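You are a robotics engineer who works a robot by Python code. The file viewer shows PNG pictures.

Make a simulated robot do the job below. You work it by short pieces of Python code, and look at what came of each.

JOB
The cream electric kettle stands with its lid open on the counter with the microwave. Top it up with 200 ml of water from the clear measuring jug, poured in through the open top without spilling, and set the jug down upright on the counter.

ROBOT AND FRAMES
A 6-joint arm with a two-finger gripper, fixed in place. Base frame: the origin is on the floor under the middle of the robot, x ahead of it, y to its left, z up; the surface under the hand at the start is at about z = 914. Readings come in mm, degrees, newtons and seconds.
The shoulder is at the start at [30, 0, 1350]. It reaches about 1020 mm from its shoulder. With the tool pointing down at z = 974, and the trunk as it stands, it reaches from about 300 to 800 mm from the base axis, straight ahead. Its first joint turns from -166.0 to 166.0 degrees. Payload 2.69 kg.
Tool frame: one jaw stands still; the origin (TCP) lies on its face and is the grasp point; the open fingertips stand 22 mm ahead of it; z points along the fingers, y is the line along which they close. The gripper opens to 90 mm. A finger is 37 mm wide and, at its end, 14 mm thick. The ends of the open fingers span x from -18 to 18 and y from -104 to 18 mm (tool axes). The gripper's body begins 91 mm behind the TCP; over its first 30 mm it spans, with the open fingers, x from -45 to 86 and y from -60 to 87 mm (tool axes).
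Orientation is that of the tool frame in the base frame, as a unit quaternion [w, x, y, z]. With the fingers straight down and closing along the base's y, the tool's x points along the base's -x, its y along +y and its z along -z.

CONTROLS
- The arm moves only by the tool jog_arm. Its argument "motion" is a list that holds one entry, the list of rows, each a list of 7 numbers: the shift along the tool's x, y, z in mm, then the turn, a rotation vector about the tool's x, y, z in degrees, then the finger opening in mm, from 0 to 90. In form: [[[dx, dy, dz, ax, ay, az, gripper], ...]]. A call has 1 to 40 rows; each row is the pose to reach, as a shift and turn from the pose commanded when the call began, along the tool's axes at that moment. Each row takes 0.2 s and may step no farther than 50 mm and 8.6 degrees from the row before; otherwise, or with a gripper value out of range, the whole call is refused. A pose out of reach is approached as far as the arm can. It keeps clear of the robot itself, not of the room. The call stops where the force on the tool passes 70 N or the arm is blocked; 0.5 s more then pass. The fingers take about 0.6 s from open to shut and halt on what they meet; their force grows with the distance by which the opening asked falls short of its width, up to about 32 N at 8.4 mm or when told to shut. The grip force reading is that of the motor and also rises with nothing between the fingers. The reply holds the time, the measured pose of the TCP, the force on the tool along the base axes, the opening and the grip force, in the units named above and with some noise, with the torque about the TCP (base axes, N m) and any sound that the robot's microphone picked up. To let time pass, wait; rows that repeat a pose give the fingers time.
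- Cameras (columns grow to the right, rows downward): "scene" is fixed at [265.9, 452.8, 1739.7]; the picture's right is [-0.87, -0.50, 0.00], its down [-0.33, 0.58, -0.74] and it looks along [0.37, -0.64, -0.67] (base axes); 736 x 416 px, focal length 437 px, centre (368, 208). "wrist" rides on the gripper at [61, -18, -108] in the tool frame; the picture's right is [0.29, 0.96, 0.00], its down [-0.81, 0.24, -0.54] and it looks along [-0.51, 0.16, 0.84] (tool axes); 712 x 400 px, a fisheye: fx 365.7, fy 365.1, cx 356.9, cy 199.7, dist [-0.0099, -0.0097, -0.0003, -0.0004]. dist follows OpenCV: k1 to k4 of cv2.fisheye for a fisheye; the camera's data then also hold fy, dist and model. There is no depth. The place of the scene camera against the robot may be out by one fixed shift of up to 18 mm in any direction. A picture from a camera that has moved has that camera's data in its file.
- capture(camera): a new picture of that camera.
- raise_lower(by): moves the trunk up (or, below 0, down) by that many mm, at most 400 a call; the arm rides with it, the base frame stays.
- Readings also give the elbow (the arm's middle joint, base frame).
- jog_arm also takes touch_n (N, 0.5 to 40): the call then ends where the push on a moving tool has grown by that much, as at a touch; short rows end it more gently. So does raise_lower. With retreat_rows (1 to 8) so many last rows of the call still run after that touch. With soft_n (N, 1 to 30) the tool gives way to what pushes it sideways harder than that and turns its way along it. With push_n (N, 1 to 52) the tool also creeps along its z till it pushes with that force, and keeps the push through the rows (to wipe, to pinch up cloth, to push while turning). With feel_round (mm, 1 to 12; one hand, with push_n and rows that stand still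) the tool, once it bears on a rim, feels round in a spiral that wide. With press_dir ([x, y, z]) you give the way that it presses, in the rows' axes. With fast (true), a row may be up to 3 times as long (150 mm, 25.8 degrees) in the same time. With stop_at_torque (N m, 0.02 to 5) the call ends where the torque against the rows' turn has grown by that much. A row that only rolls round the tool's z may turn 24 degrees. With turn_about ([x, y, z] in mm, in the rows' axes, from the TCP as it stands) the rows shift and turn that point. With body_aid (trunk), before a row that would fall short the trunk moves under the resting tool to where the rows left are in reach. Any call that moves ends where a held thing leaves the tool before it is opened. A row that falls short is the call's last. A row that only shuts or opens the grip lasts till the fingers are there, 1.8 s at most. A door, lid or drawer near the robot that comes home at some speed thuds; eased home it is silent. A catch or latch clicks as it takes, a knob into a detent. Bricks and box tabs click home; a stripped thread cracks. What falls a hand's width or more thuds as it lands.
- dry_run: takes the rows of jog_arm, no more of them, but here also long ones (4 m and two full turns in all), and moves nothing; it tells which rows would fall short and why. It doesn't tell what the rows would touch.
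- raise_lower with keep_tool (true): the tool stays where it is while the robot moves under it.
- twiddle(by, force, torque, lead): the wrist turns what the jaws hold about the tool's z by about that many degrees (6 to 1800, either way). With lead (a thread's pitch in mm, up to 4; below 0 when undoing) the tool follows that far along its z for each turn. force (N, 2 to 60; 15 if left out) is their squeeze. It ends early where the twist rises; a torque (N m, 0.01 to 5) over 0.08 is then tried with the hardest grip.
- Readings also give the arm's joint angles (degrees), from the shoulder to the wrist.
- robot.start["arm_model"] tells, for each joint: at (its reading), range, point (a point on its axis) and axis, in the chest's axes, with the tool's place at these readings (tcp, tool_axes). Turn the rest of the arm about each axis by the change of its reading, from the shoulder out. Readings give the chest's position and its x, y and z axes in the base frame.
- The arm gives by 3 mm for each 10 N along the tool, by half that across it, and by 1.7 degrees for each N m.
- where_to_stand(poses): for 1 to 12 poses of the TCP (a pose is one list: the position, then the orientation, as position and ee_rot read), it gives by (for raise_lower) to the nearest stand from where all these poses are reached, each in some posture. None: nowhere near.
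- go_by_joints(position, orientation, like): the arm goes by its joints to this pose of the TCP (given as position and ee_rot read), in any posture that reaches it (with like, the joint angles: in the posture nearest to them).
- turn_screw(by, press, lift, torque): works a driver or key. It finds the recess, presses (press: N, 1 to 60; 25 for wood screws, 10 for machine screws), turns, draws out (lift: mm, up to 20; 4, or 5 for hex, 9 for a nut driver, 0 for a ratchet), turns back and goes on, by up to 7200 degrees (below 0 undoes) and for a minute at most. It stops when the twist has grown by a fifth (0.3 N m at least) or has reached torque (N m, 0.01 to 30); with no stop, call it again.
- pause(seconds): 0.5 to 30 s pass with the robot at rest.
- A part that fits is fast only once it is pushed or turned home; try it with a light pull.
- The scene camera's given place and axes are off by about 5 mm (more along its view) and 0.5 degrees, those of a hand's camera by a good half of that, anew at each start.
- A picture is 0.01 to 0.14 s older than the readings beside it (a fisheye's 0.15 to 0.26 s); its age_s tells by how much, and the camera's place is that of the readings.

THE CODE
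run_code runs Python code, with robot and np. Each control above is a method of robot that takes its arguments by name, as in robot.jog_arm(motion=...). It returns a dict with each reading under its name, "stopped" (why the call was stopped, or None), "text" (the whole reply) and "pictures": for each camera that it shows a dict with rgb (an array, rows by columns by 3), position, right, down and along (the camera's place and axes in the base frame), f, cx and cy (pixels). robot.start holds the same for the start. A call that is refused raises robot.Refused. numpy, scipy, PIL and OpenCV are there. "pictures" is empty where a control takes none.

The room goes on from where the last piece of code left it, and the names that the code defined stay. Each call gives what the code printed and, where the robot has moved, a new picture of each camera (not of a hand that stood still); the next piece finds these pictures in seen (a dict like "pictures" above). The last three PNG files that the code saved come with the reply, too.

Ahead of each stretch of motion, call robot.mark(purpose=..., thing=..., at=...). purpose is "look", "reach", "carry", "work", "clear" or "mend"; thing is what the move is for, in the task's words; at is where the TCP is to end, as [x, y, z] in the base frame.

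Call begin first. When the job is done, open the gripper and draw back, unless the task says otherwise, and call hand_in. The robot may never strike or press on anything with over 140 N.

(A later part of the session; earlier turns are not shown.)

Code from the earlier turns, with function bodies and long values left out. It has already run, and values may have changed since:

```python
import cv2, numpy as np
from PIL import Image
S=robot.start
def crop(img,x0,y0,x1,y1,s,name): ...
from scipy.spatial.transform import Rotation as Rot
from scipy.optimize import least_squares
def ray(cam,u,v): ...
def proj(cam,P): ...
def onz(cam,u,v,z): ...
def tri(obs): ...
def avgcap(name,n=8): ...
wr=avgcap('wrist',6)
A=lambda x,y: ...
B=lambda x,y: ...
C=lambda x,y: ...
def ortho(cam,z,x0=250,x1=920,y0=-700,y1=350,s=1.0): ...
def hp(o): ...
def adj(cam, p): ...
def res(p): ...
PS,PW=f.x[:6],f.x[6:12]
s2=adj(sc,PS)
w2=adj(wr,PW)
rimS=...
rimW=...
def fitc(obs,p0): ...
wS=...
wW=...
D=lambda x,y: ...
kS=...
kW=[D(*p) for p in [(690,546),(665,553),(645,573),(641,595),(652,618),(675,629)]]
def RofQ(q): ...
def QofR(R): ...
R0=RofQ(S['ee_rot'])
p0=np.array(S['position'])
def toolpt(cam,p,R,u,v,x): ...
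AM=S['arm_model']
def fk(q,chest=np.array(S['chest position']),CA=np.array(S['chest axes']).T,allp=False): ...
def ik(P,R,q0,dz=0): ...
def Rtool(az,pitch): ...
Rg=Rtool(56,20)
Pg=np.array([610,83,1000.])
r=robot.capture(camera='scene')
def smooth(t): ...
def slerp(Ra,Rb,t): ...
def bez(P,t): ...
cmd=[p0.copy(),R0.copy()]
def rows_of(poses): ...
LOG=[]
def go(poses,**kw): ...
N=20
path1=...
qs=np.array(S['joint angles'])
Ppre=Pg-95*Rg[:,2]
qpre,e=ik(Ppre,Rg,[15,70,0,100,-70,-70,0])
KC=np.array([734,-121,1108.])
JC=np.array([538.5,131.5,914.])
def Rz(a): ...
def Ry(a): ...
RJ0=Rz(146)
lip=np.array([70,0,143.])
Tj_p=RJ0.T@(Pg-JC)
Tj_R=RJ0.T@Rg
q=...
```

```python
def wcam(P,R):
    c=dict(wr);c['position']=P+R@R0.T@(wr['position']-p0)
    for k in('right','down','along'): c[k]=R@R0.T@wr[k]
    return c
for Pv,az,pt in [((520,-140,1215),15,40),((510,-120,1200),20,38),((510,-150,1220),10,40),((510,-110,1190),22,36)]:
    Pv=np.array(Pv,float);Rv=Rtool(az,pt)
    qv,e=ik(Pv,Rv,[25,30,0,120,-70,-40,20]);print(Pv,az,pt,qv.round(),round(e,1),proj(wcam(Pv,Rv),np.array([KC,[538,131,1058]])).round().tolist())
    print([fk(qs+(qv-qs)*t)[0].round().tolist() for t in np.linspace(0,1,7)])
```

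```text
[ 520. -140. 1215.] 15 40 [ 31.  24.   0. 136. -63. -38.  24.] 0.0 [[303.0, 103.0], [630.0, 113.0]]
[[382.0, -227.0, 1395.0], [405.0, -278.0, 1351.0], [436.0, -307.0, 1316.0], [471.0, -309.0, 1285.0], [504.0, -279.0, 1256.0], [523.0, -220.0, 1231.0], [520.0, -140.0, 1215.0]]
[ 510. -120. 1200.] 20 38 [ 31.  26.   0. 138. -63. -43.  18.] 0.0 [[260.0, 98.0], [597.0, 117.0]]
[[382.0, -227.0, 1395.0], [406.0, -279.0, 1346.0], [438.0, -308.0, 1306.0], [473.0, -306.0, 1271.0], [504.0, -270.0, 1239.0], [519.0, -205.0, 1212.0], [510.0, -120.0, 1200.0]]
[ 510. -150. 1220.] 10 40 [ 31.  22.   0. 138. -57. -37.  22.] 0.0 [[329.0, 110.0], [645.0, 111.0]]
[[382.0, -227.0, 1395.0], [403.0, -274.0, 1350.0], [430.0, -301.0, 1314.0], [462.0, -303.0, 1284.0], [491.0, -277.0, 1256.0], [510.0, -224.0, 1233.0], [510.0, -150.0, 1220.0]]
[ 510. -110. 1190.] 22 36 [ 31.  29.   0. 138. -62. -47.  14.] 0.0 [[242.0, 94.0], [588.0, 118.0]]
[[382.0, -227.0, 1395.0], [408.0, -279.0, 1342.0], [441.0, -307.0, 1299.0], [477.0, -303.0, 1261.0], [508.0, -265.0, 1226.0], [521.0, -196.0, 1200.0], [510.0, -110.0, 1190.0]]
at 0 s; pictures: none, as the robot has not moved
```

```python
Pv=np.array([515,-125,1205.]);Rv=Rtool(20,40)
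qv,e=ik(Pv,Rv,[25,30,0,120,-70,-40,20]);qv[2]=0
robot.mark(purpose='reach',thing='clear measuring jug',at=[float(x) for x in Pg])
r=robot.go_by_joints(position=Pv.tolist(),orientation=QofR(Rv),like=[float(x) for x in qv]);LOG.append(r)
print(r['text'])
cmd=[Pv.copy(),Rv.copy()]
wv=avgcap('wrist',5)
crop(wv['rgb'],0,0,712,400,2,'a.png')
```

```text
time_s: 3.8
position: [515.7, -124.8, 1205.8]
ee_rot: [0.415, -0.156, 0.893, 0.073]
wrist_force: [-0.4, 0.6, 0.5]
wrist_torque: [0.02, 0.03, 0.01]
opening: 90.0
grip_force: 0.0
joint angles: [30.9, 24.7, 0.0, 136.7, -66.9, -40.0, 22.6]
elbow: [205.9, -103.4, 1703.7]
trunk travel left (down, up): [-419.0, 121.0]
chest position: [2.8, -1.6, 1349.1]
chest axes: [[1.0, 0.0, -0.0022], [0.0, 1.0, 0.001], [0.0022, -0.001, 1.0]]
at 4 s; pictures: scene, wrist, a.png
```

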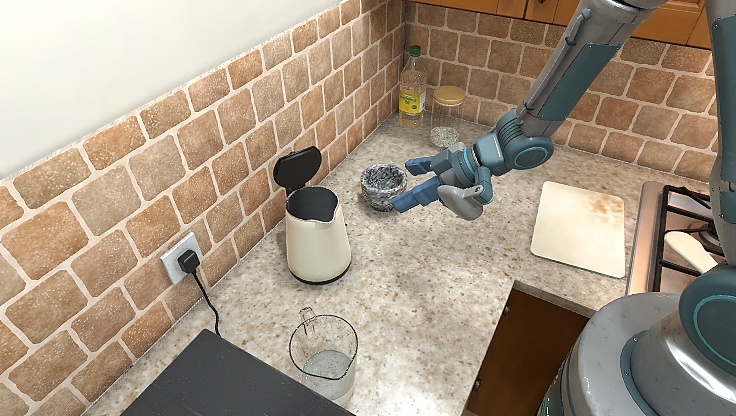

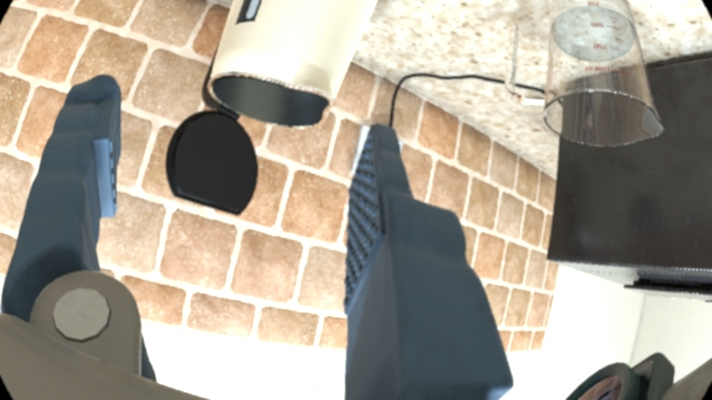

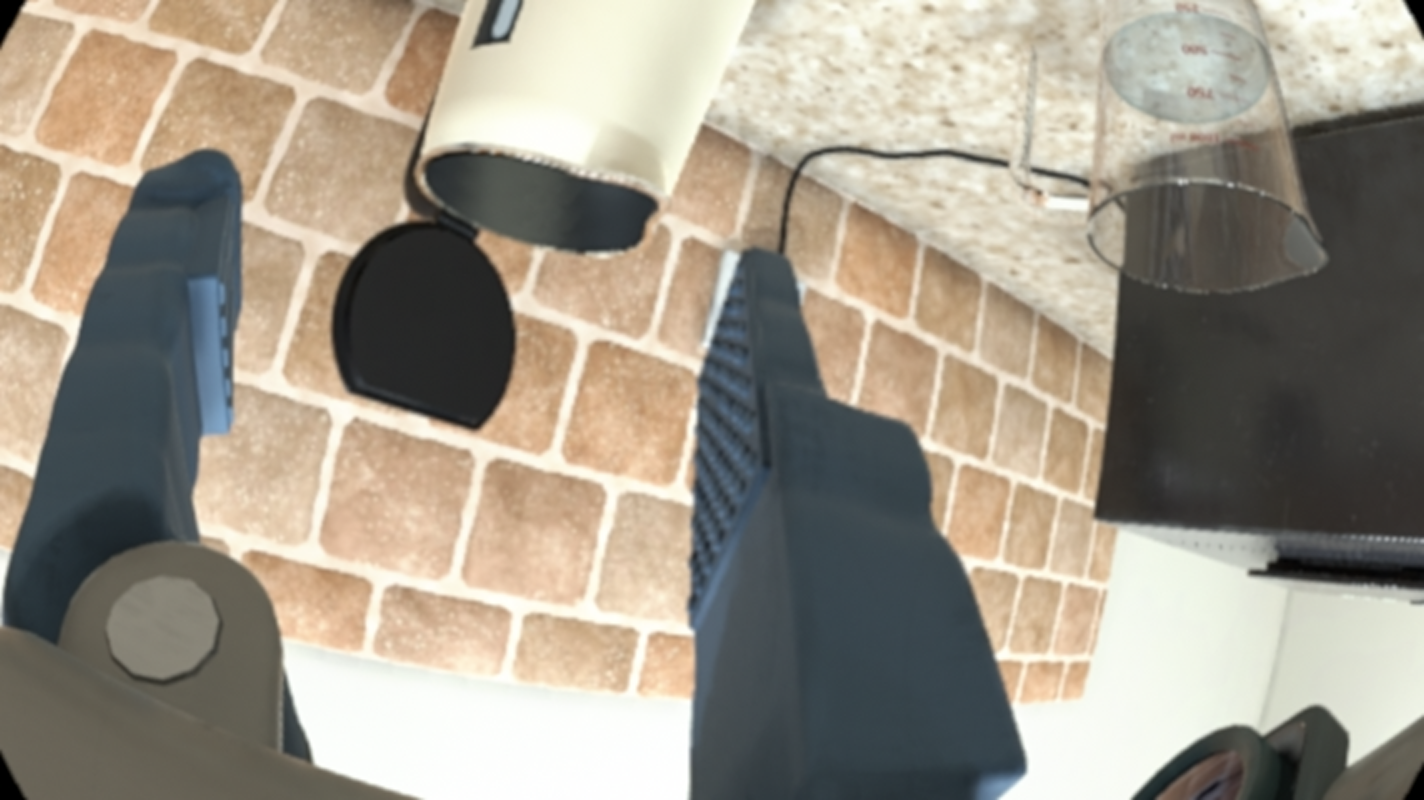

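```python
crop(wv['rgb'],490,0,680,160,6,'a.png')
crop(wv['rgb'],155,55,345,225,6,'b.png')
wv2=adj(wv,PW)
rimV=[D(*p) for p in [(1089,228),(1100,203),(1135,186),(1182,181),(1230,186),(1270,200),(1100,256),(1130,275),(1170,288),(1215,293)]]
print(fitc([(s2,rimS),(w2,rimW),(wv2,rimV)],[540,138,1045,58]))
kV=[D(*p) for p in [(421,172),(432,156),(465,149),(505,153),(545,163),(432,200),(480,232),(520,245),(560,252),(600,255)]]
print(fitc([(s2,kS),(w2,kW),(wv2,kV)],[730,-110,1100,55]))
```

```text
(array([ 538.8,  131.6, 1058.6,   59.1]), array([-0.7, -0.2, -0.1, -0.5, -0.6, -0.6, -0.5, -0.8, -0.2,  0.1, -0.7,
        0.3,  0.3,  0.2, -0.1,  0.5,  0.8, -0.9, -0.8,  0. , -0. ,  0.2,
       -0.1, -0.5, -0.4,  2.5,  2.7,  0.5, -1. , -2. , -0.3, -0.4,  1.1,
        2.2]))
(array([ 732.9, -121.1, 1109.4,   58. ]), array([-1.8, -2. , -2. , -1.8, -2.5, -2.7, -1.6, -0.5,  0.5,  1.5,  2.1,
       -2.9,  0. ,  0.3,  0.7,  2.3, -1.9, -0. ,  1.8,  2.4,  1.2,  0.1,
        2.1,  6.5,  3.5, -1.7, -3.5]))
at 4 s; pictures: a.png, b.png
```

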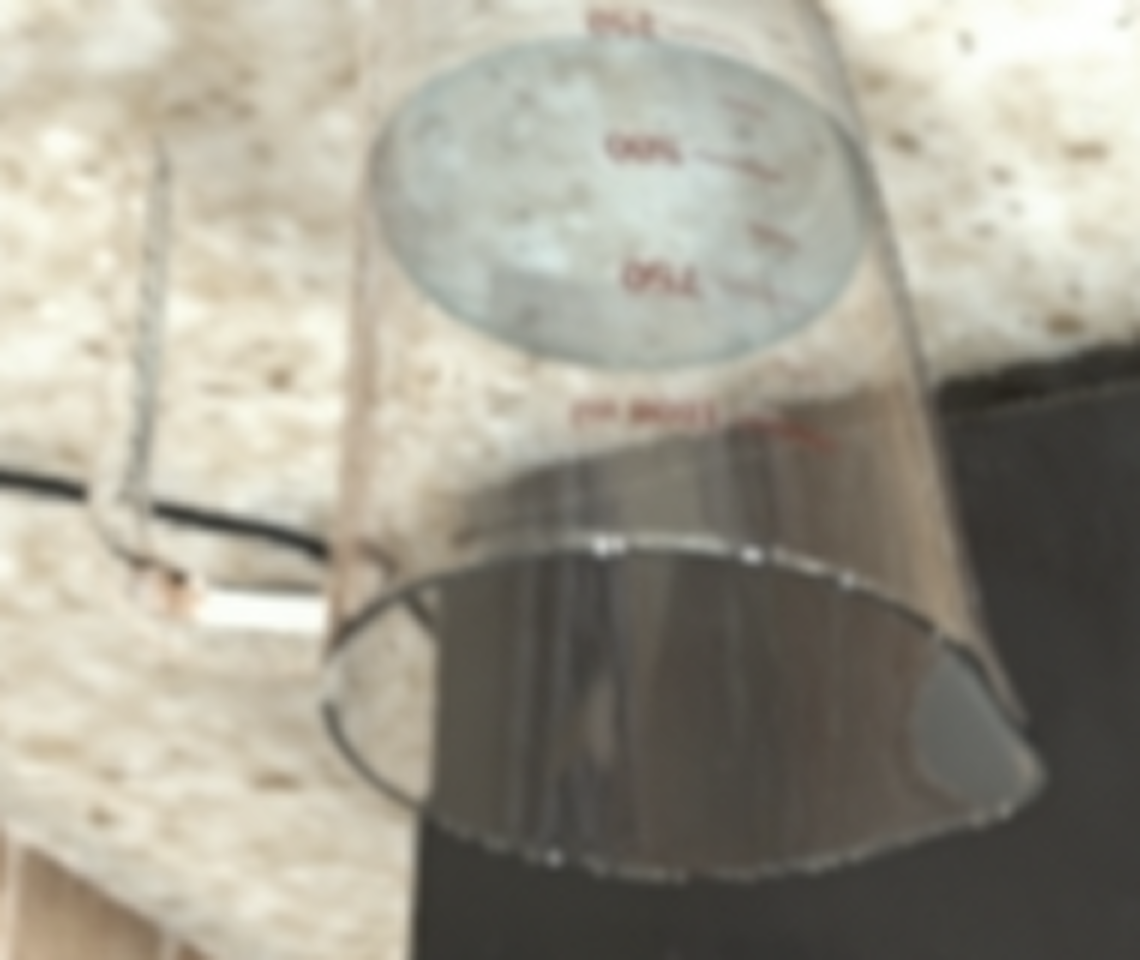

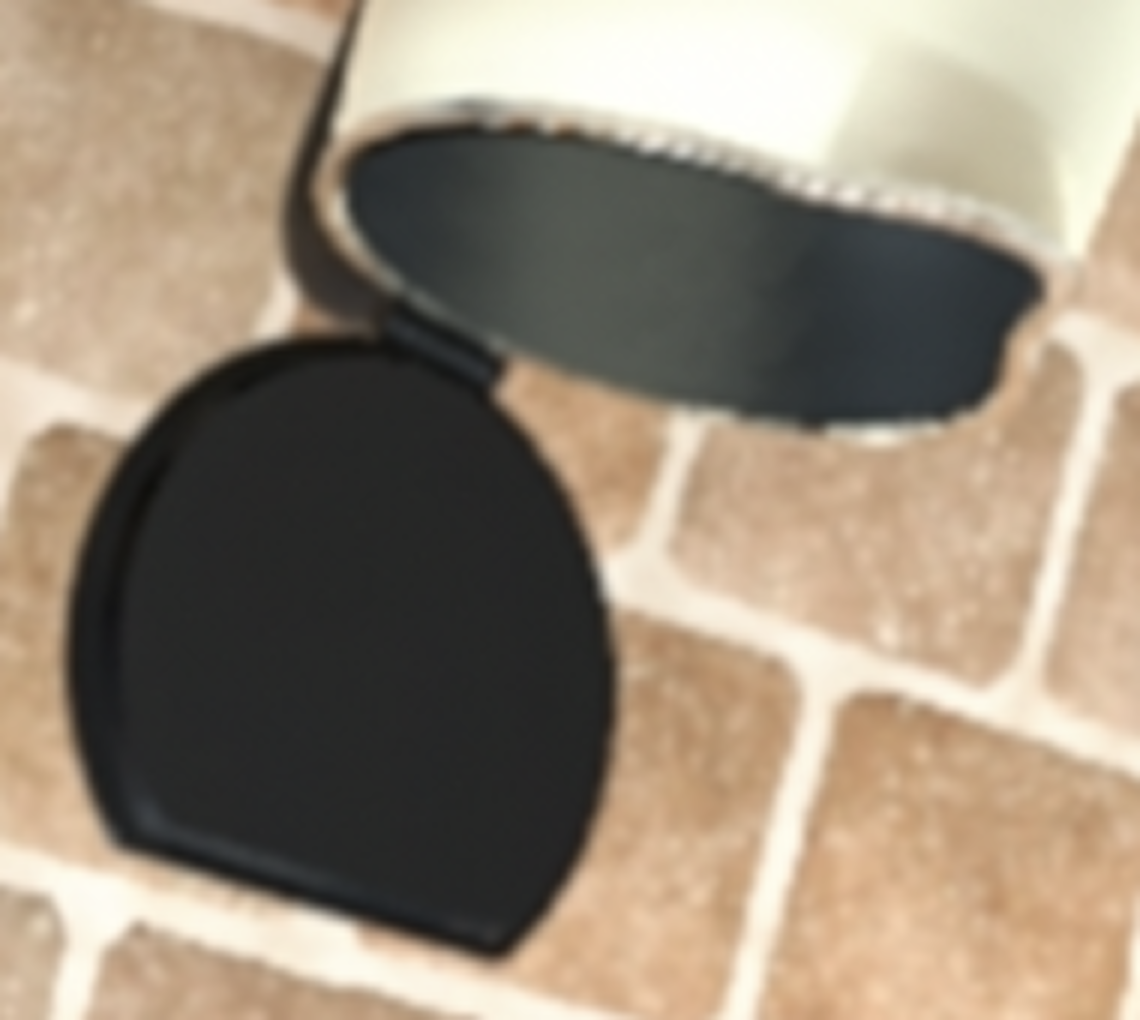

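```python
E=lambda x,y:(490+(x+.5)/6-.5,(y+.5)/6-.5)
F=lambda x,y:(155+(x+.5)/6-.5,55+(y+.5)/6-.5)
def injug(cam,u,v,yoff=0,RJ=None,C0=None):
    RJ=RJ0 if RJ is None else RJ;C0=JC if C0 is None else C0
    o=RJ.T@(cam['position']-C0);d=RJ.T@ray(cam,u,v);return (o+d*(yoff-o[1])/d[1]).round(1)
for n,p in dict(topwall=(328,612),topout=(200,610),corner=(135,505),barlow=(160,150),outer=(92,500),spout=(1043,775)).items(): print(n,injug(wv2,*E(*p)))
print('spout',tri([(s2,*A(515,625)),(w2,*C(800,408)),(wv2,*E(1043,775))]))
print('kspout',tri([(s2,*B(455,524)),(wv2,*F(1062,262))]))
print('lid',tri([(s2,*B(150,145)),(wv2,*F(500,955))]),tri([(s2,*B(358,68)),(wv2,*F(120,840))]))
kV=[F(*p) for p in [(335,185),(370,140),(470,115),(560,122),(660,145),(360,245),(480,335),(600,385),(720,415),(880,432),(975,412)]]
print(fitc([(s2,kS),(w2,kW),(wv2,kV)],[730,-110,1100,55]))
Ppre=Pg-80*Rg[:,2]
N=12
ts=[1-(1-t)**1.3 for t in np.linspace(0,1,N+1)[1:]]
path1=[(bez([Pv,Pv+[0,25,-70],Ppre-70*Rg[:,2],Ppre],t),slerp(Rv,Rg,t),max(40,90-70*t)) for t in ts]
q=qv.copy()
for P,R,g in path1:
    q,e=ik(P,R,q);print(P.round(),q.round(),(P-238*R[:,2]).round())
print(robot.dry_run(motion=[rows_of(path1)])['text'])
```

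```text
topwall [-59.4   0.  129.9]
topout [-81.6   0.  131.8]
corner [-94.   0. 112.]
barlow [-91.6   0.   30.4]
outer [-101.7    0.   111.6]
spout [ 72.3   0.  141.2]
spout (array([ 480. ,  171.7, 1054.9]), [2.6, 1.6, 1.5])
kspout (array([ 662. ,  -86.4, 1110. ]), [0.3, 0.3])
lid (array([ 793.1, -107.3, 1212.8]), [0.1, 0.1]) (array([ 756. , -179.2, 1213.6]), [0.5, 0.5])
(array([ 734.4, -121.8, 1107.7,   57.3]), array([-1.6, -1.5, -1.1, -0.5, -1. , -0.9,  0.1,  1. ,  0.5,  1.5,  2.2,
       -2.9, -0.2, -0. ,  0.6,  2.7, -1.1,  0.1,  0.3,  1.4,  0.6, -1. ,
       -0.1,  1.6,  1.8, -0. , -0.8, -1.8]))
[ 516. -116. 1182.] [ 32.  30.  -0. 135. -67. -45.  18.] [ 344. -193. 1328.]
[ 517. -104. 1160.] [ 32.  35.   0. 134. -68. -49.  13.] [ 347. -196. 1299.]
[ 520.  -91. 1138.] [ 31.  40.  -0. 133. -68. -53.  10.] [ 352. -196. 1270.]
[ 523.  -77. 1117.] [ 31.  44.   0. 131. -69. -56.   7.] [ 359. -195. 1243.]
[ 528.  -63. 1098.] [ 30.  49.   0. 128. -70. -59.   5.] [ 368. -193. 1217.]
[ 533.  -48. 1081.] [ 29.  52.  -0. 126. -72. -61.   4.] [ 378. -189. 1193.]
[ 539.  -34. 1066.] [ 27.  56.   0. 123. -73. -63.   3.] [ 388. -185. 1172.]
[ 545.  -20. 1054.] [ 26.  59.   0. 121. -74. -65.   2.] [ 400. -180. 1153.]
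[ 551.   -7. 1044.] [ 25.  61.  -0. 118. -76. -66.   2.] [ 412. -176. 1138.]
[ 558.    4. 1036.] [ 23.  63.  -0. 115. -77. -68.   2.] [ 424. -171. 1125.]
[ 564.   14. 1030.] [ 22.  65.  -0. 113. -78. -69.   3.] [ 435. -167. 1115.]
[ 568.   21. 1027.] [ 22.  66.   0. 111. -79. -69.   3.] [ 443. -165. 1109.]
every row is in reach
at 4 s; pictures: scene, wrist
```

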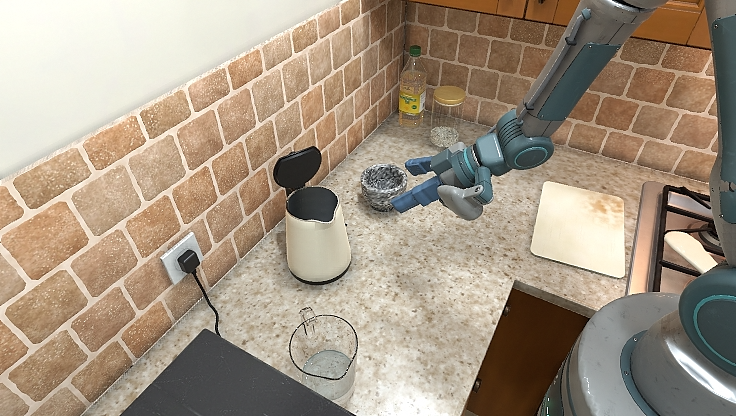

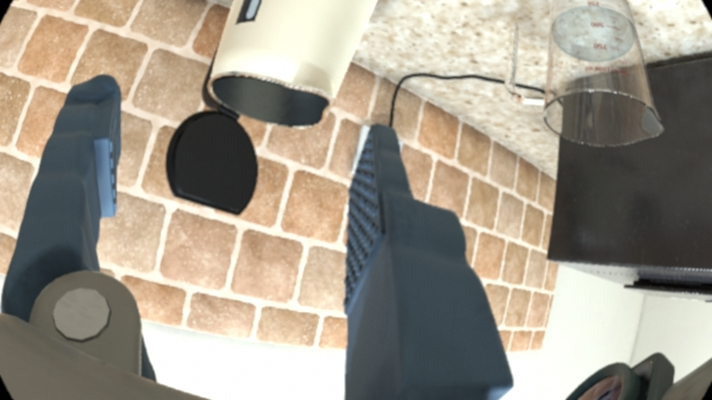

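```python
r=go(path1)
wp=avgcap('wrist',6)
wp2=adj(wp,PW)
def sideview(cam,RJ,C0,yoff=0,x0=-130,x1=100,z0=-10,z1=170,s=5):
    xs=np.arange(x1,x0,-1/s);zs=np.arange(z1,z0,-1/s)
    Z,X=np.meshgrid(zs,xs,indexing='ij')
    P=np.c_[X.ravel(),np.full(X.size,yoff),Z.ravel()]@RJ.T+C0
    uv=proj(cam,P).astype(np.float32)
    im=cv2.remap(cam['rgb'],uv[:,0].reshape(X.shape),uv[:,1].reshape(X.shape),cv2.INTER_CUBIC)
    for x in range(x0,x1,10):
        u=int((x1-x)*s);cv2.line(im,(u,0),(u,10),(255,0,0),1)
        if x%20==0: cv2.putText(im,str(x),(u-12,24),0,.4,(255,0,0),1)
    for z in range(z0,z1,10):
        v=int((z1-z)*s);cv2.line(im,(0,v),(10,v),(255,0,0),1);cv2.putText(im,str(z),(12,v+4),0,.4,(255,0,0),1)
    return im
Image.fromarray(sideview(wp2,RJ0,JC)).save('a.png')
crop(wp['rgb'],260,0,620,260,4,'b.png')
```

```text
time_s: 6.6
position: [567.7, 19.3, 1027.0]
ee_rot: [0.506, -0.383, 0.725, 0.269]
wrist_force: [0.3, -0.1, -0.6]
wrist_torque: [0.01, -0.04, 0.03]
opening: 39.9
grip_force: 0.2
joint angles: [21.9, 65.3, 0.0, 112.5, -78.5, -69.5, 2.3]
elbow: [384.9, -142.6, 1481.0]
joints allow a turn about the tool's z of: [170.0, -170.0]
trunk travel left (down, up): [-419.0, 121.0]
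chest position: [5.2, 0.2, 1350.6]
chest axes: [[1.0, 0.0, -0.0035], [0.0, 1.0, 0.001], [0.0035, -0.001, 1.0]]
err [-0.3 -1.4 -0.4] [-0.    0.17 -0.21]
at 7 s; pictures: scene, wrist, a.png, b.png
```

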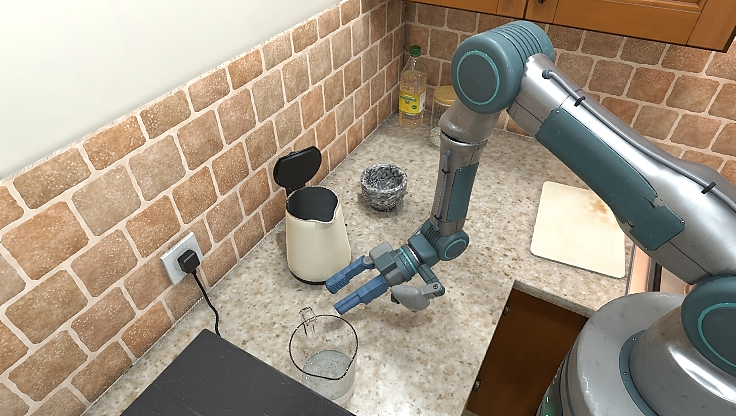

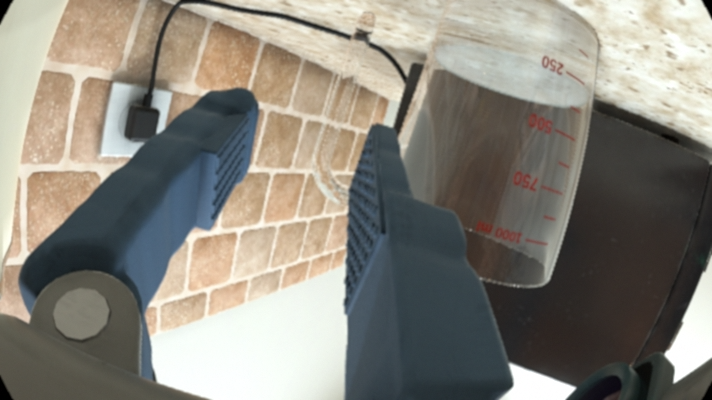

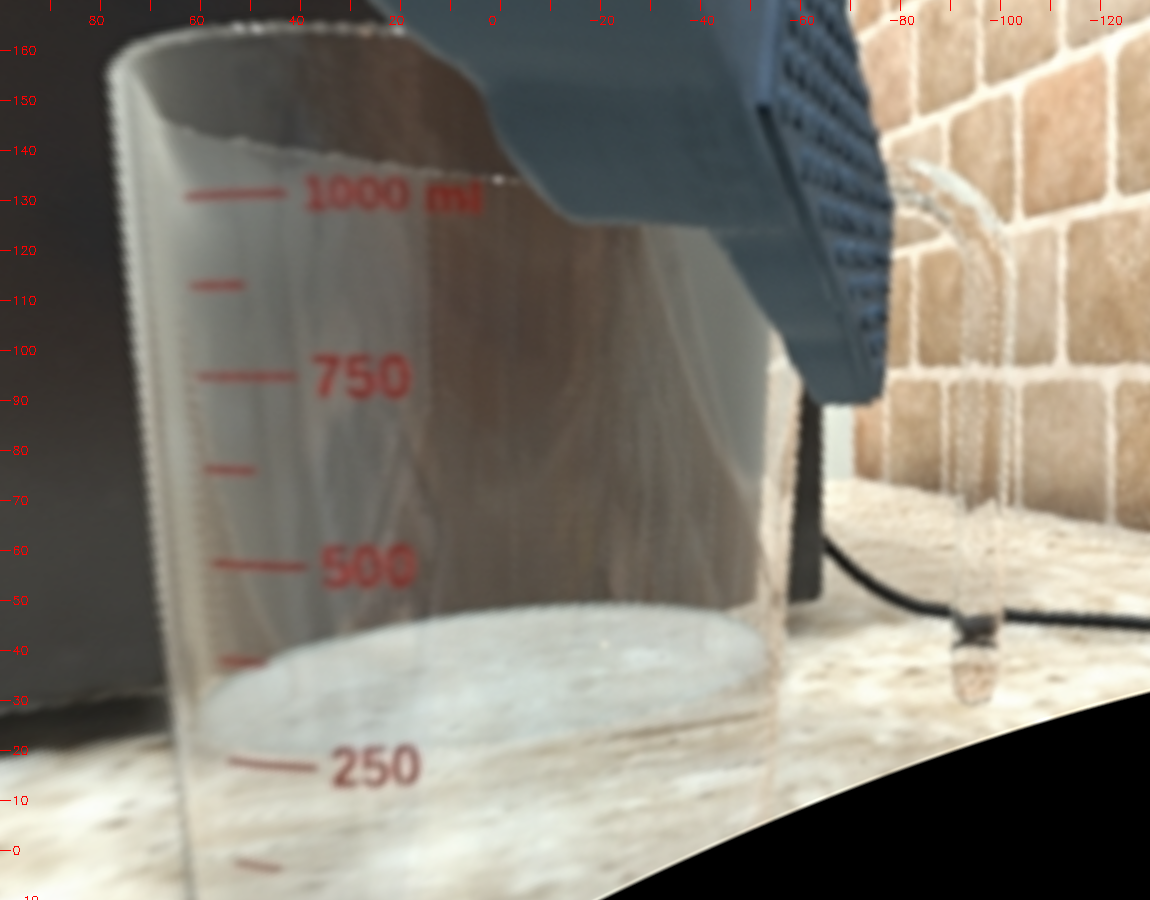

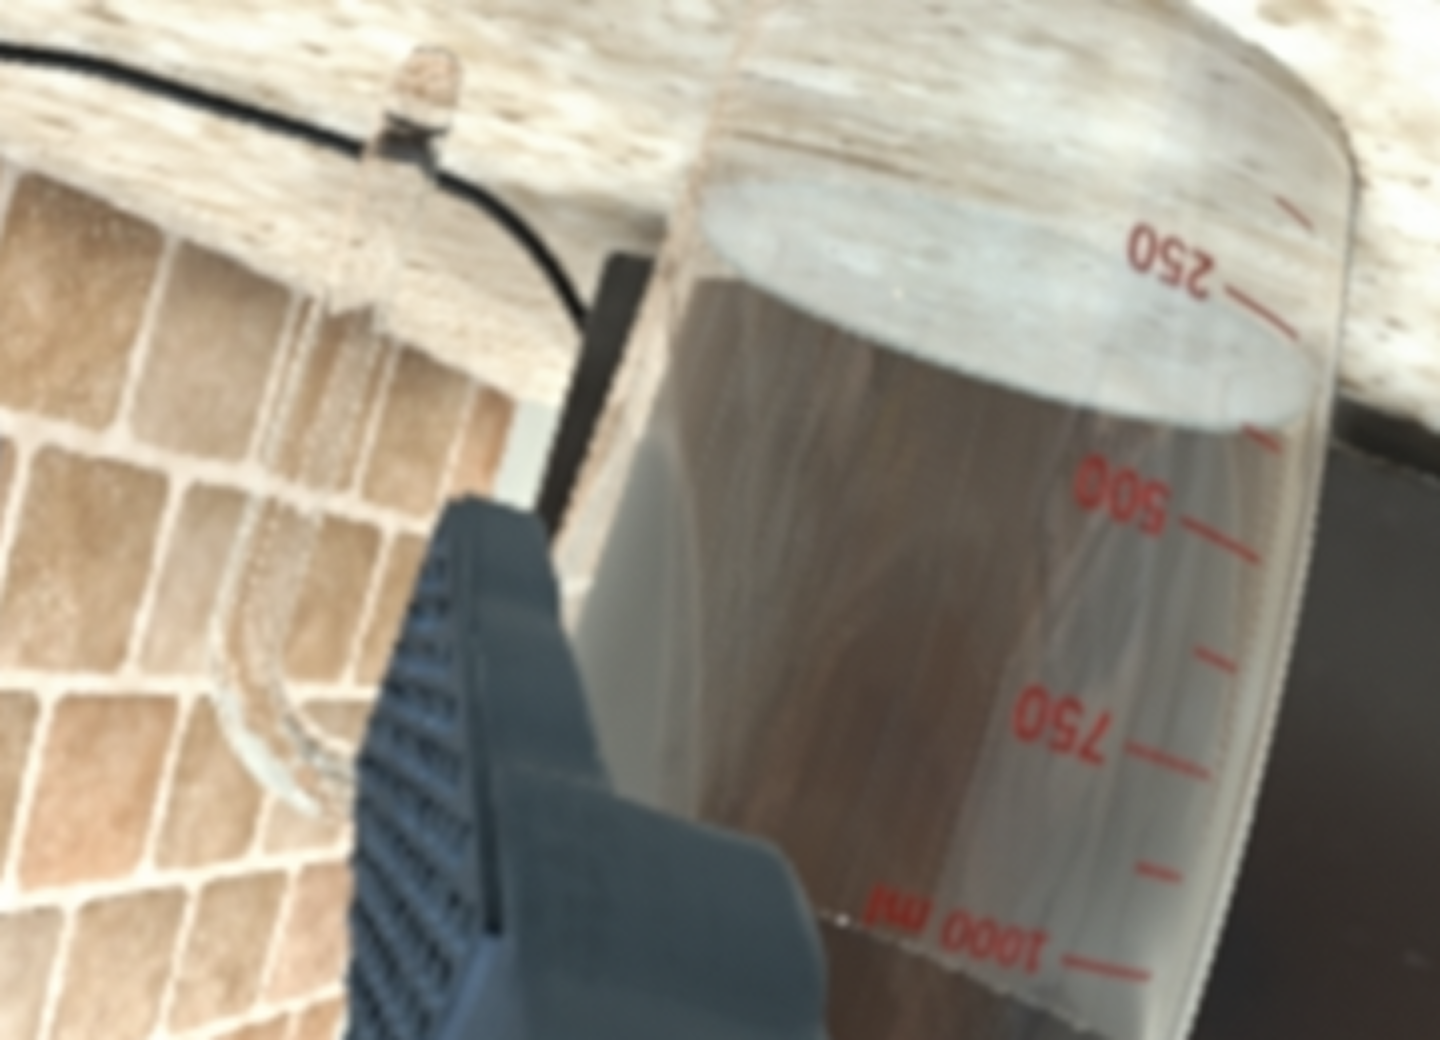

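```python
G=lambda x,y:(260+(x+.5)/4-.5,(y+.5)/4-.5)
wP=[G(*p) for p in [(700,215),(725,185),(800,170),(880,178),(1000,203),(740,272),(850,332),(1000,388),(1150,425),(1230,432),(1290,415),(1311,385),(1295,350)]]
wV=[E(*p) for p in [(372,180),(400,110),(480,58),(600,35),(700,47),(800,97),(870,210),(840,290),(760,350),(650,371),(520,345),(420,278)]]
print(fitc([(s2,wS),(w2,wW),(wv2,wV),(wp2,wP)],[540,138,945,48]))
print(fitc([(wv2,wV),(wp2,wP)],[540,138,945,48]))
def oncone(cam,u,v,r0,k,RJ=None,C0=None):
    RJ=RJ0 if RJ is None else RJ;C0=JC if C0 is None else C0
    o=RJ.T@(cam['position']-C0);d=RJ.T@ray(cam,u,v)
    a=d[0]**2+d[1]**2-(k*d[2])**2;b=2*(o[0]*d[0]+o[1]*d[1]-(r0+k*o[2])*k*d[2]);c=o[0]**2+o[1]**2-(r0+k*o[2])**2
    t=(-b-np.sqrt(b*b-4*a*c))/2/a;return o+t*d
marks={125:(1295,213),250:(1262,310),375:(1262,438),500:(1222,540),625:(1215,660),750:(1168,760),875:(1158,873),1000:(1107,968)}
mz=[]
for v,p in marks.items():
    q=oncone(wp2,*G(*p),49.5,0.073);print(v,q.round(1),np.degrees(np.arctan2(q[1],q[0])).round(1));mz.append(q[2])
print('r from marks',np.sqrt(125000/np.diff(mz)/np.pi).round(1))
# unrolled wall
def unroll(cam,RJ,C0,r0=49.5,k=.073,z0=0,z1=70,s=10):
    th=np.radians(np.arange(30,170,0.12));zs=np.arange(z1,z0,-1/s)
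    Z,T=np.meshgrid(zs,th,indexing='ij');Rr=r0+k*Z
    P=np.c_[(Rr*np.cos(T)).ravel(),(Rr*np.sin(T)).ravel(),Z.ravel()]@RJ.T+C0
    uv=proj(cam,P).astype(np.float32)
    im=cv2.remap(cam['rgb'],uv[:,0].reshape(T.shape),uv[:,1].reshape(T.shape),cv2.INTER_CUBIC)
    for z in range(z0,z1,5):
        v=int((z1-z)*s);cv2.line(im,(0,v),(10,v),(0,0,255),1);cv2.putText(im,str(z),(12,v+4),0,.4,(0,0,255),1)
    return im
im=unroll(wp2,RJ0,JC);Image.fromarray(im).save('a.png')
d=im[...,2].astype(float)-im[...,0];Image.fromarray(np.clip(200+d*6,0,255).astype(np.uint8)).save('b.png')
print('bar end',tri([(wv2,*E(140,140)),(wp2,*G(435,48))]),'corner',tri([(wv2,*E(112,505)),(wp2,*G(250,640))]))
s3=adj(avgcap('scene',4),PS)
o=ortho(s3,1040,450,680,0,230,0.25)
for a in (-110,90): pass
pt=lambda P:(int((230-P[1])*4),int((680-P[0])*4))
cv2.line(o,pt(JC+RJ0@[-110,0,0]),pt(JC+RJ0@[90,0,0]),(255,0,0),1)
Image.fromarray(o).save('c.png')
```

```text
(array([538.6, 130.3, 951.9,  50.3]), array([-0.6, -2.1, -2.2, -1.5, -1.3, -0.8,  0.3,  2. ,  2. ,  1.7, -1.1,
       -0.5,  0.3,  1.7, -0.8, -1.6, -0.5, -0.3, -1.3, -1.8, -2.7, -0.5,
        0.4, -0.2, -0.5, -0.3, -0.8, -0.8, -1.8, -0.6,  0.2, -1.6, -2.9,
        0.4,  2.5,  5. ,  4.5,  3.9,  1. ,  3.6,  5.6,  2.9, -1. , -5. ,
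       -2.8, -0.2]))
(array([539.7, 128.9, 952.3,  50.5]), array([-2.3, -1.3, -1.5, -1. , -0.3, -0.1,  0.5, -0.6,  0.3,  0.3, -2.4,
       -4.5, -1.3,  1.2,  4.1,  3.8,  3.6, -0.9,  1.9,  4.5,  2.6, -0.8,
       -4.3, -2. ,  0.5]))
125 [10.7 49.9 21. ] 77.9
250 [ 7.  51.7 36.7] 82.3
375 [11.1 52.1 52.3] 78.0
500 [ 7.5 53.9 66.8] 82.0
625 [11.3 54.2 80.9] 78.2
750 [ 7.5 55.9 94.4] 82.3
875 [ 11.6  56.2 107.7] 78.4
1000 [  7.8  57.8 120.3] 82.3
r from marks [50.5 50.5 52.3 53.2 54.3 54.7 56.2]
bar end (array([616.3,  76.3, 944. ]), [0.0, 0.0]) corner (array([ 616. ,   72.2, 1029.9]), [0.1, 0.1])
at 7 s; pictures: a.png, b.png, c.png
```

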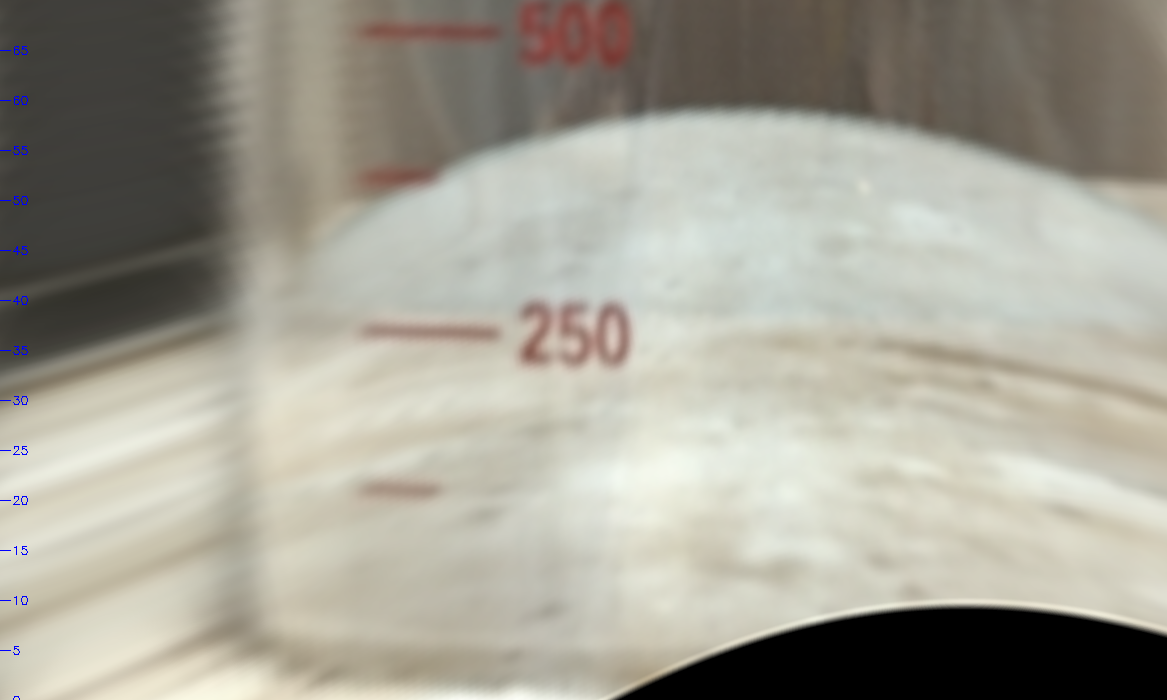

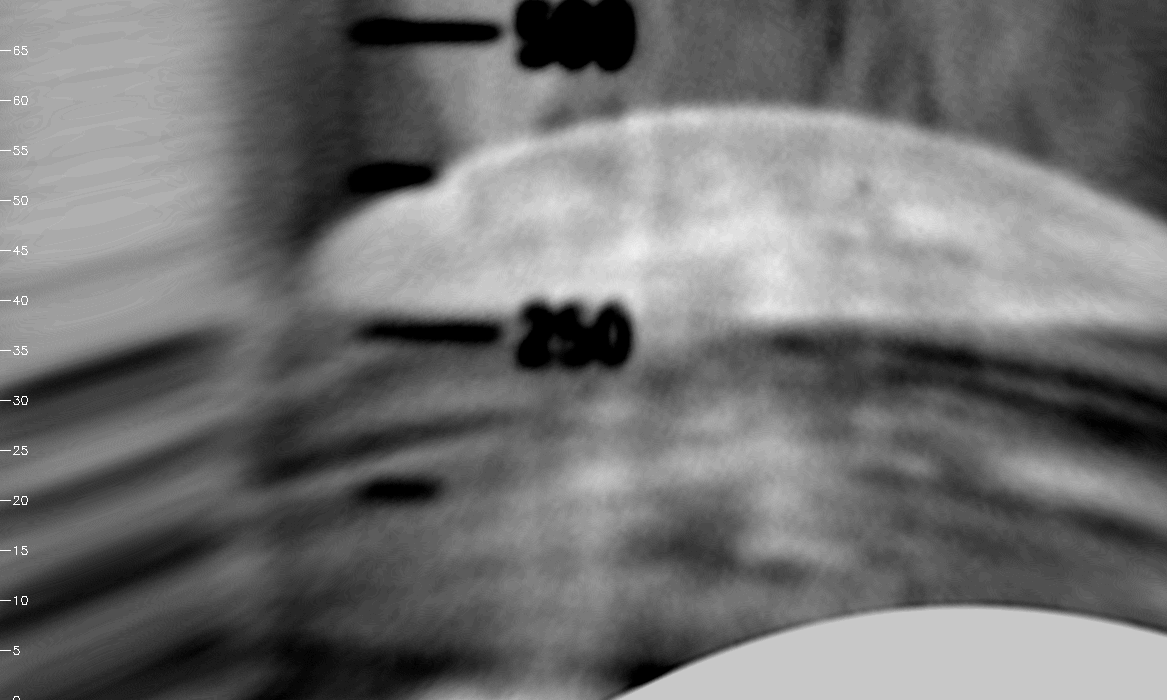

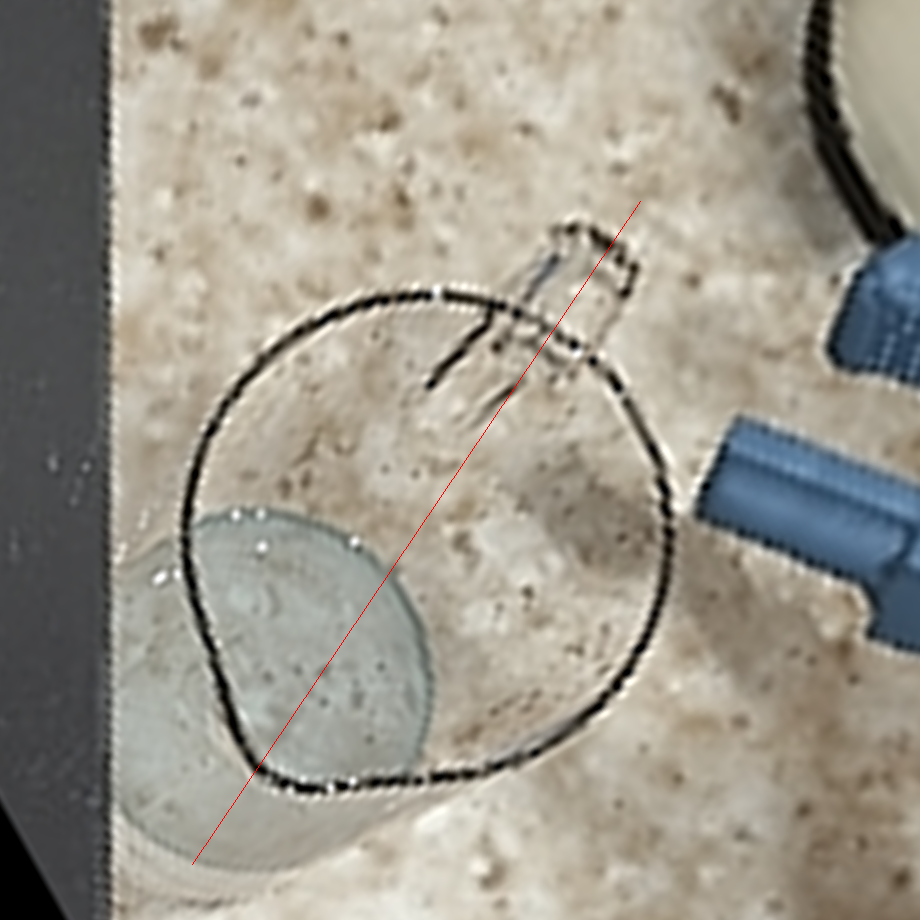

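```python
Rg2=RJ0@Ry(-2)@RJ0.T@Rg
Pg2=JC+RJ0@np.array([-92.5,0,85])+7*Rg2[:,2]
print(Pg2.round(1))
Pa=cmd[0].copy();Ra=cmd[1].copy()
ctrl=[Pa,Pa+35*Rg[:,2]-1*Rg[:,1],Pg2-10*Rg2[:,2]+4*Rg2[:,1],Pg2]
path=[(bez(ctrl,t),slerp(Ra,Rg2,t),40-12*t) for t in [.12,.28,.46,.63,.78,.91,1]]
robot.mark(purpose='reach',thing='clear measuring jug',at=[float(x) for x in Pg2])
r=go(path)
wg=avgcap('wrist',4);crop(wg['rgb'],160,0,712,400,2.5,'a.png')
sg=avgcap('scene',4);crop(sg['rgb'],265,280,405,416,7,'b.png')
```

```text
[618.8  85.3 996.6]
time_s: 8.7
position: [618.8, 86.1, 996.0]
ee_rot: [0.501, -0.375, 0.727, 0.284]
wrist_force: [-0.9, 2.0, -1.8]
wrist_torque: [0.0, 0.0, 0.02]
opening: 27.6
grip_force: 0.0
joint angles: [12.4, 70.6, 0.0, 103.6, -71.4, -68.3, 8.0]
elbow: [416.0, -86.3, 1448.4]
joints allow a turn about the tool's z of: [160.0, -180.0]
trunk travel left (down, up): [-419.0, 121.0]
chest position: [3.9, -1.3, 1349.1]
chest axes: [[1.0, 0.0001, -0.0036], [-0.0001, 1.0, 0.0005], [0.0036, -0.0005, 1.0]]
err [ 0.   0.8 -0.6] [ 0.3  -0.05  0.06]
at 9 s; pictures: scene, wrist, a.png, b.png
```

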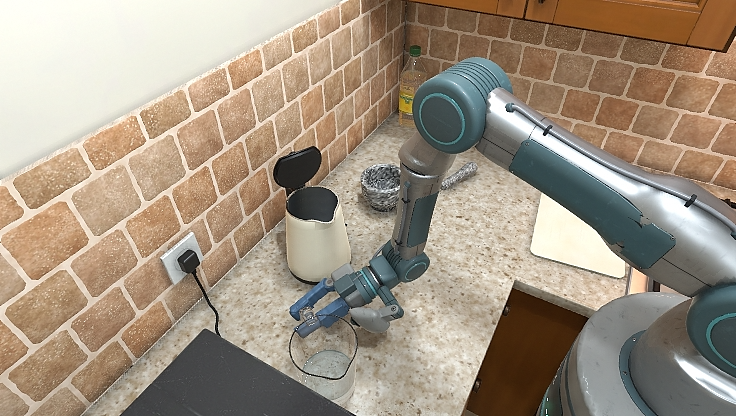

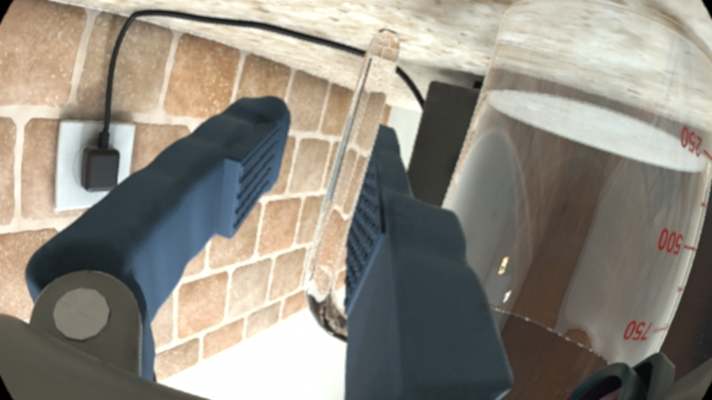

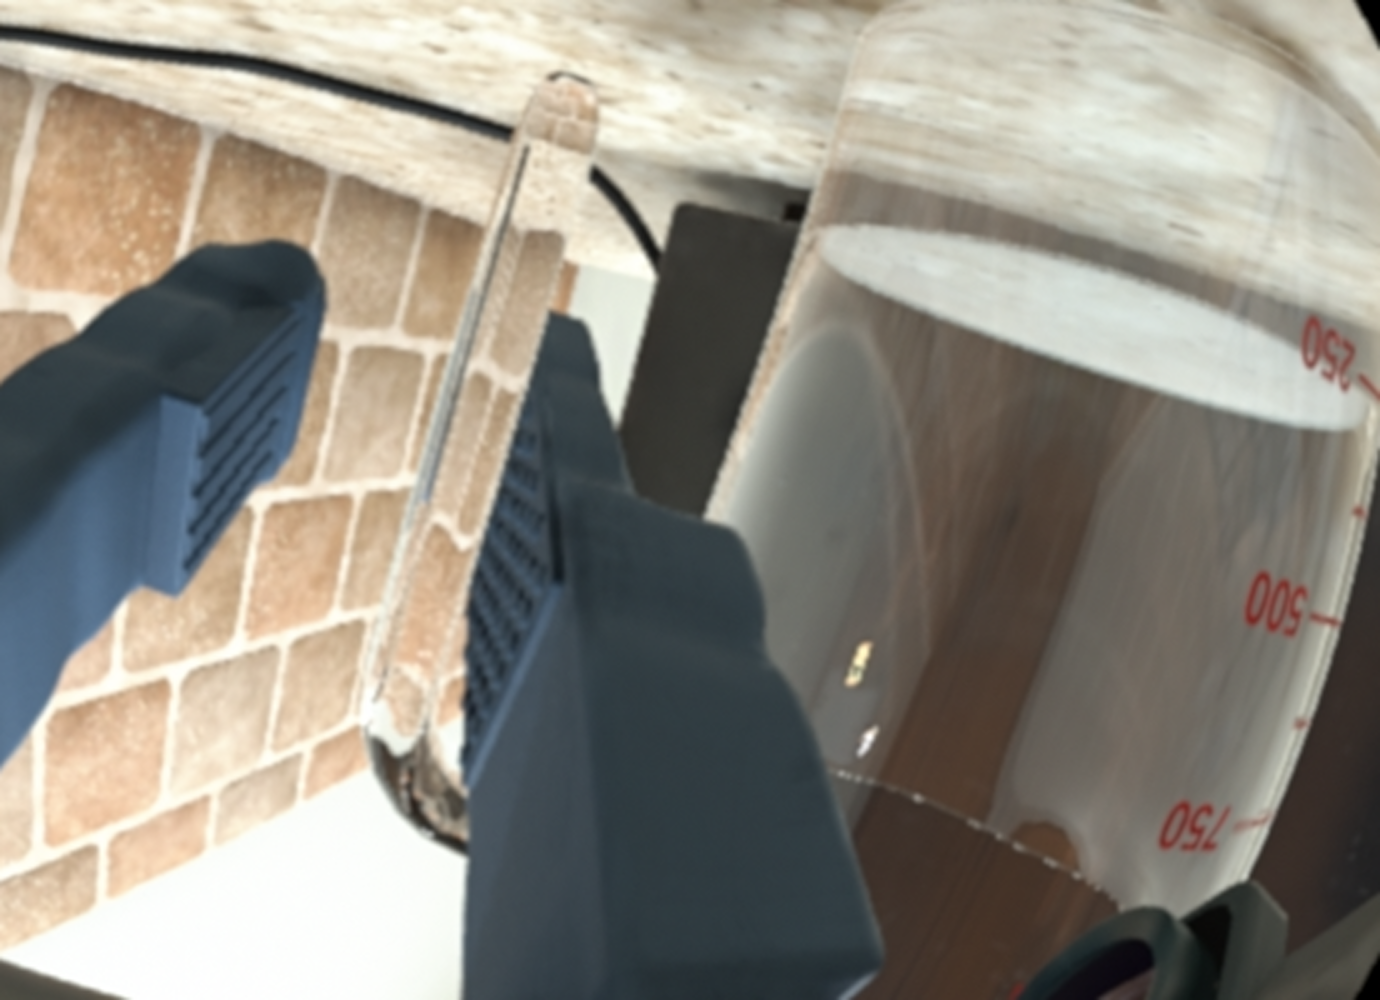

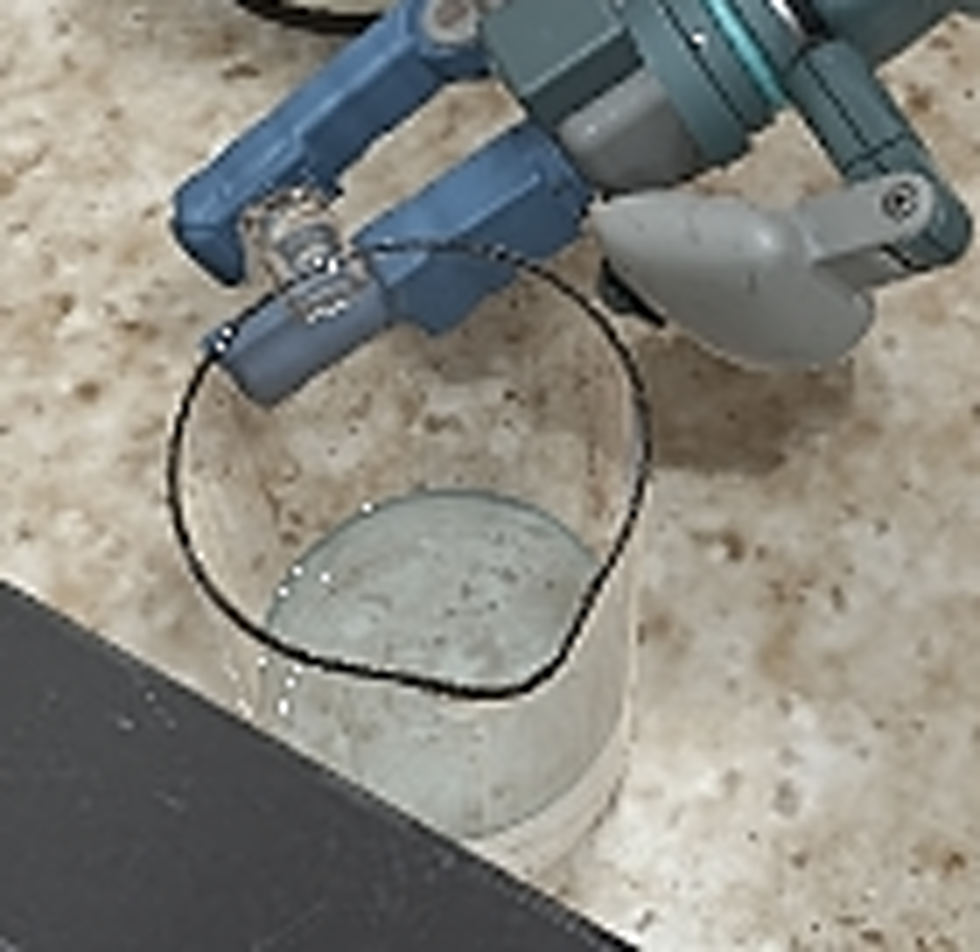

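```python
r=go([(Pg2,Rg2,0)])
wg=avgcap('wrist',4);crop(wg['rgb'],160,0,712,400,2.5,'a.png')
sg=avgcap('scene',4);crop(sg['rgb'],265,280,405,416,7,'b.png')
rg=r
```

```text
time_s: 9.5
position: [618.0, 83.3, 995.9]
ee_rot: [0.501, -0.375, 0.727, 0.283]
wrist_force: [-0.1, -0.2, 1.1]
mean force: [-0.67, 0.91, 0.26]
wrist_torque: [-0.04, -0.04, -0.02]
opening: 8.9
grip_force: 31.7
joint angles: [12.5, 70.6, 0.0, 103.5, -71.5, -68.3, 8.0]
elbow: [415.9, -86.1, 1445.5]
joints allow a turn about the tool's z of: [160.0, -180.0]
trunk travel left (down, up): [-419.0, 121.0]
chest position: [3.7, -1.3, 1349.1]
chest axes: [[1.0, 0.0, -0.0035], [0.0, 1.0, 0.0004], [0.0035, -0.0004, 1.0]]
err [-0.8 -2.  -0.7] [ 0.22 -0.09  0.  ]
at 10 s; pictures: scene, wrist, a.png, b.png
```

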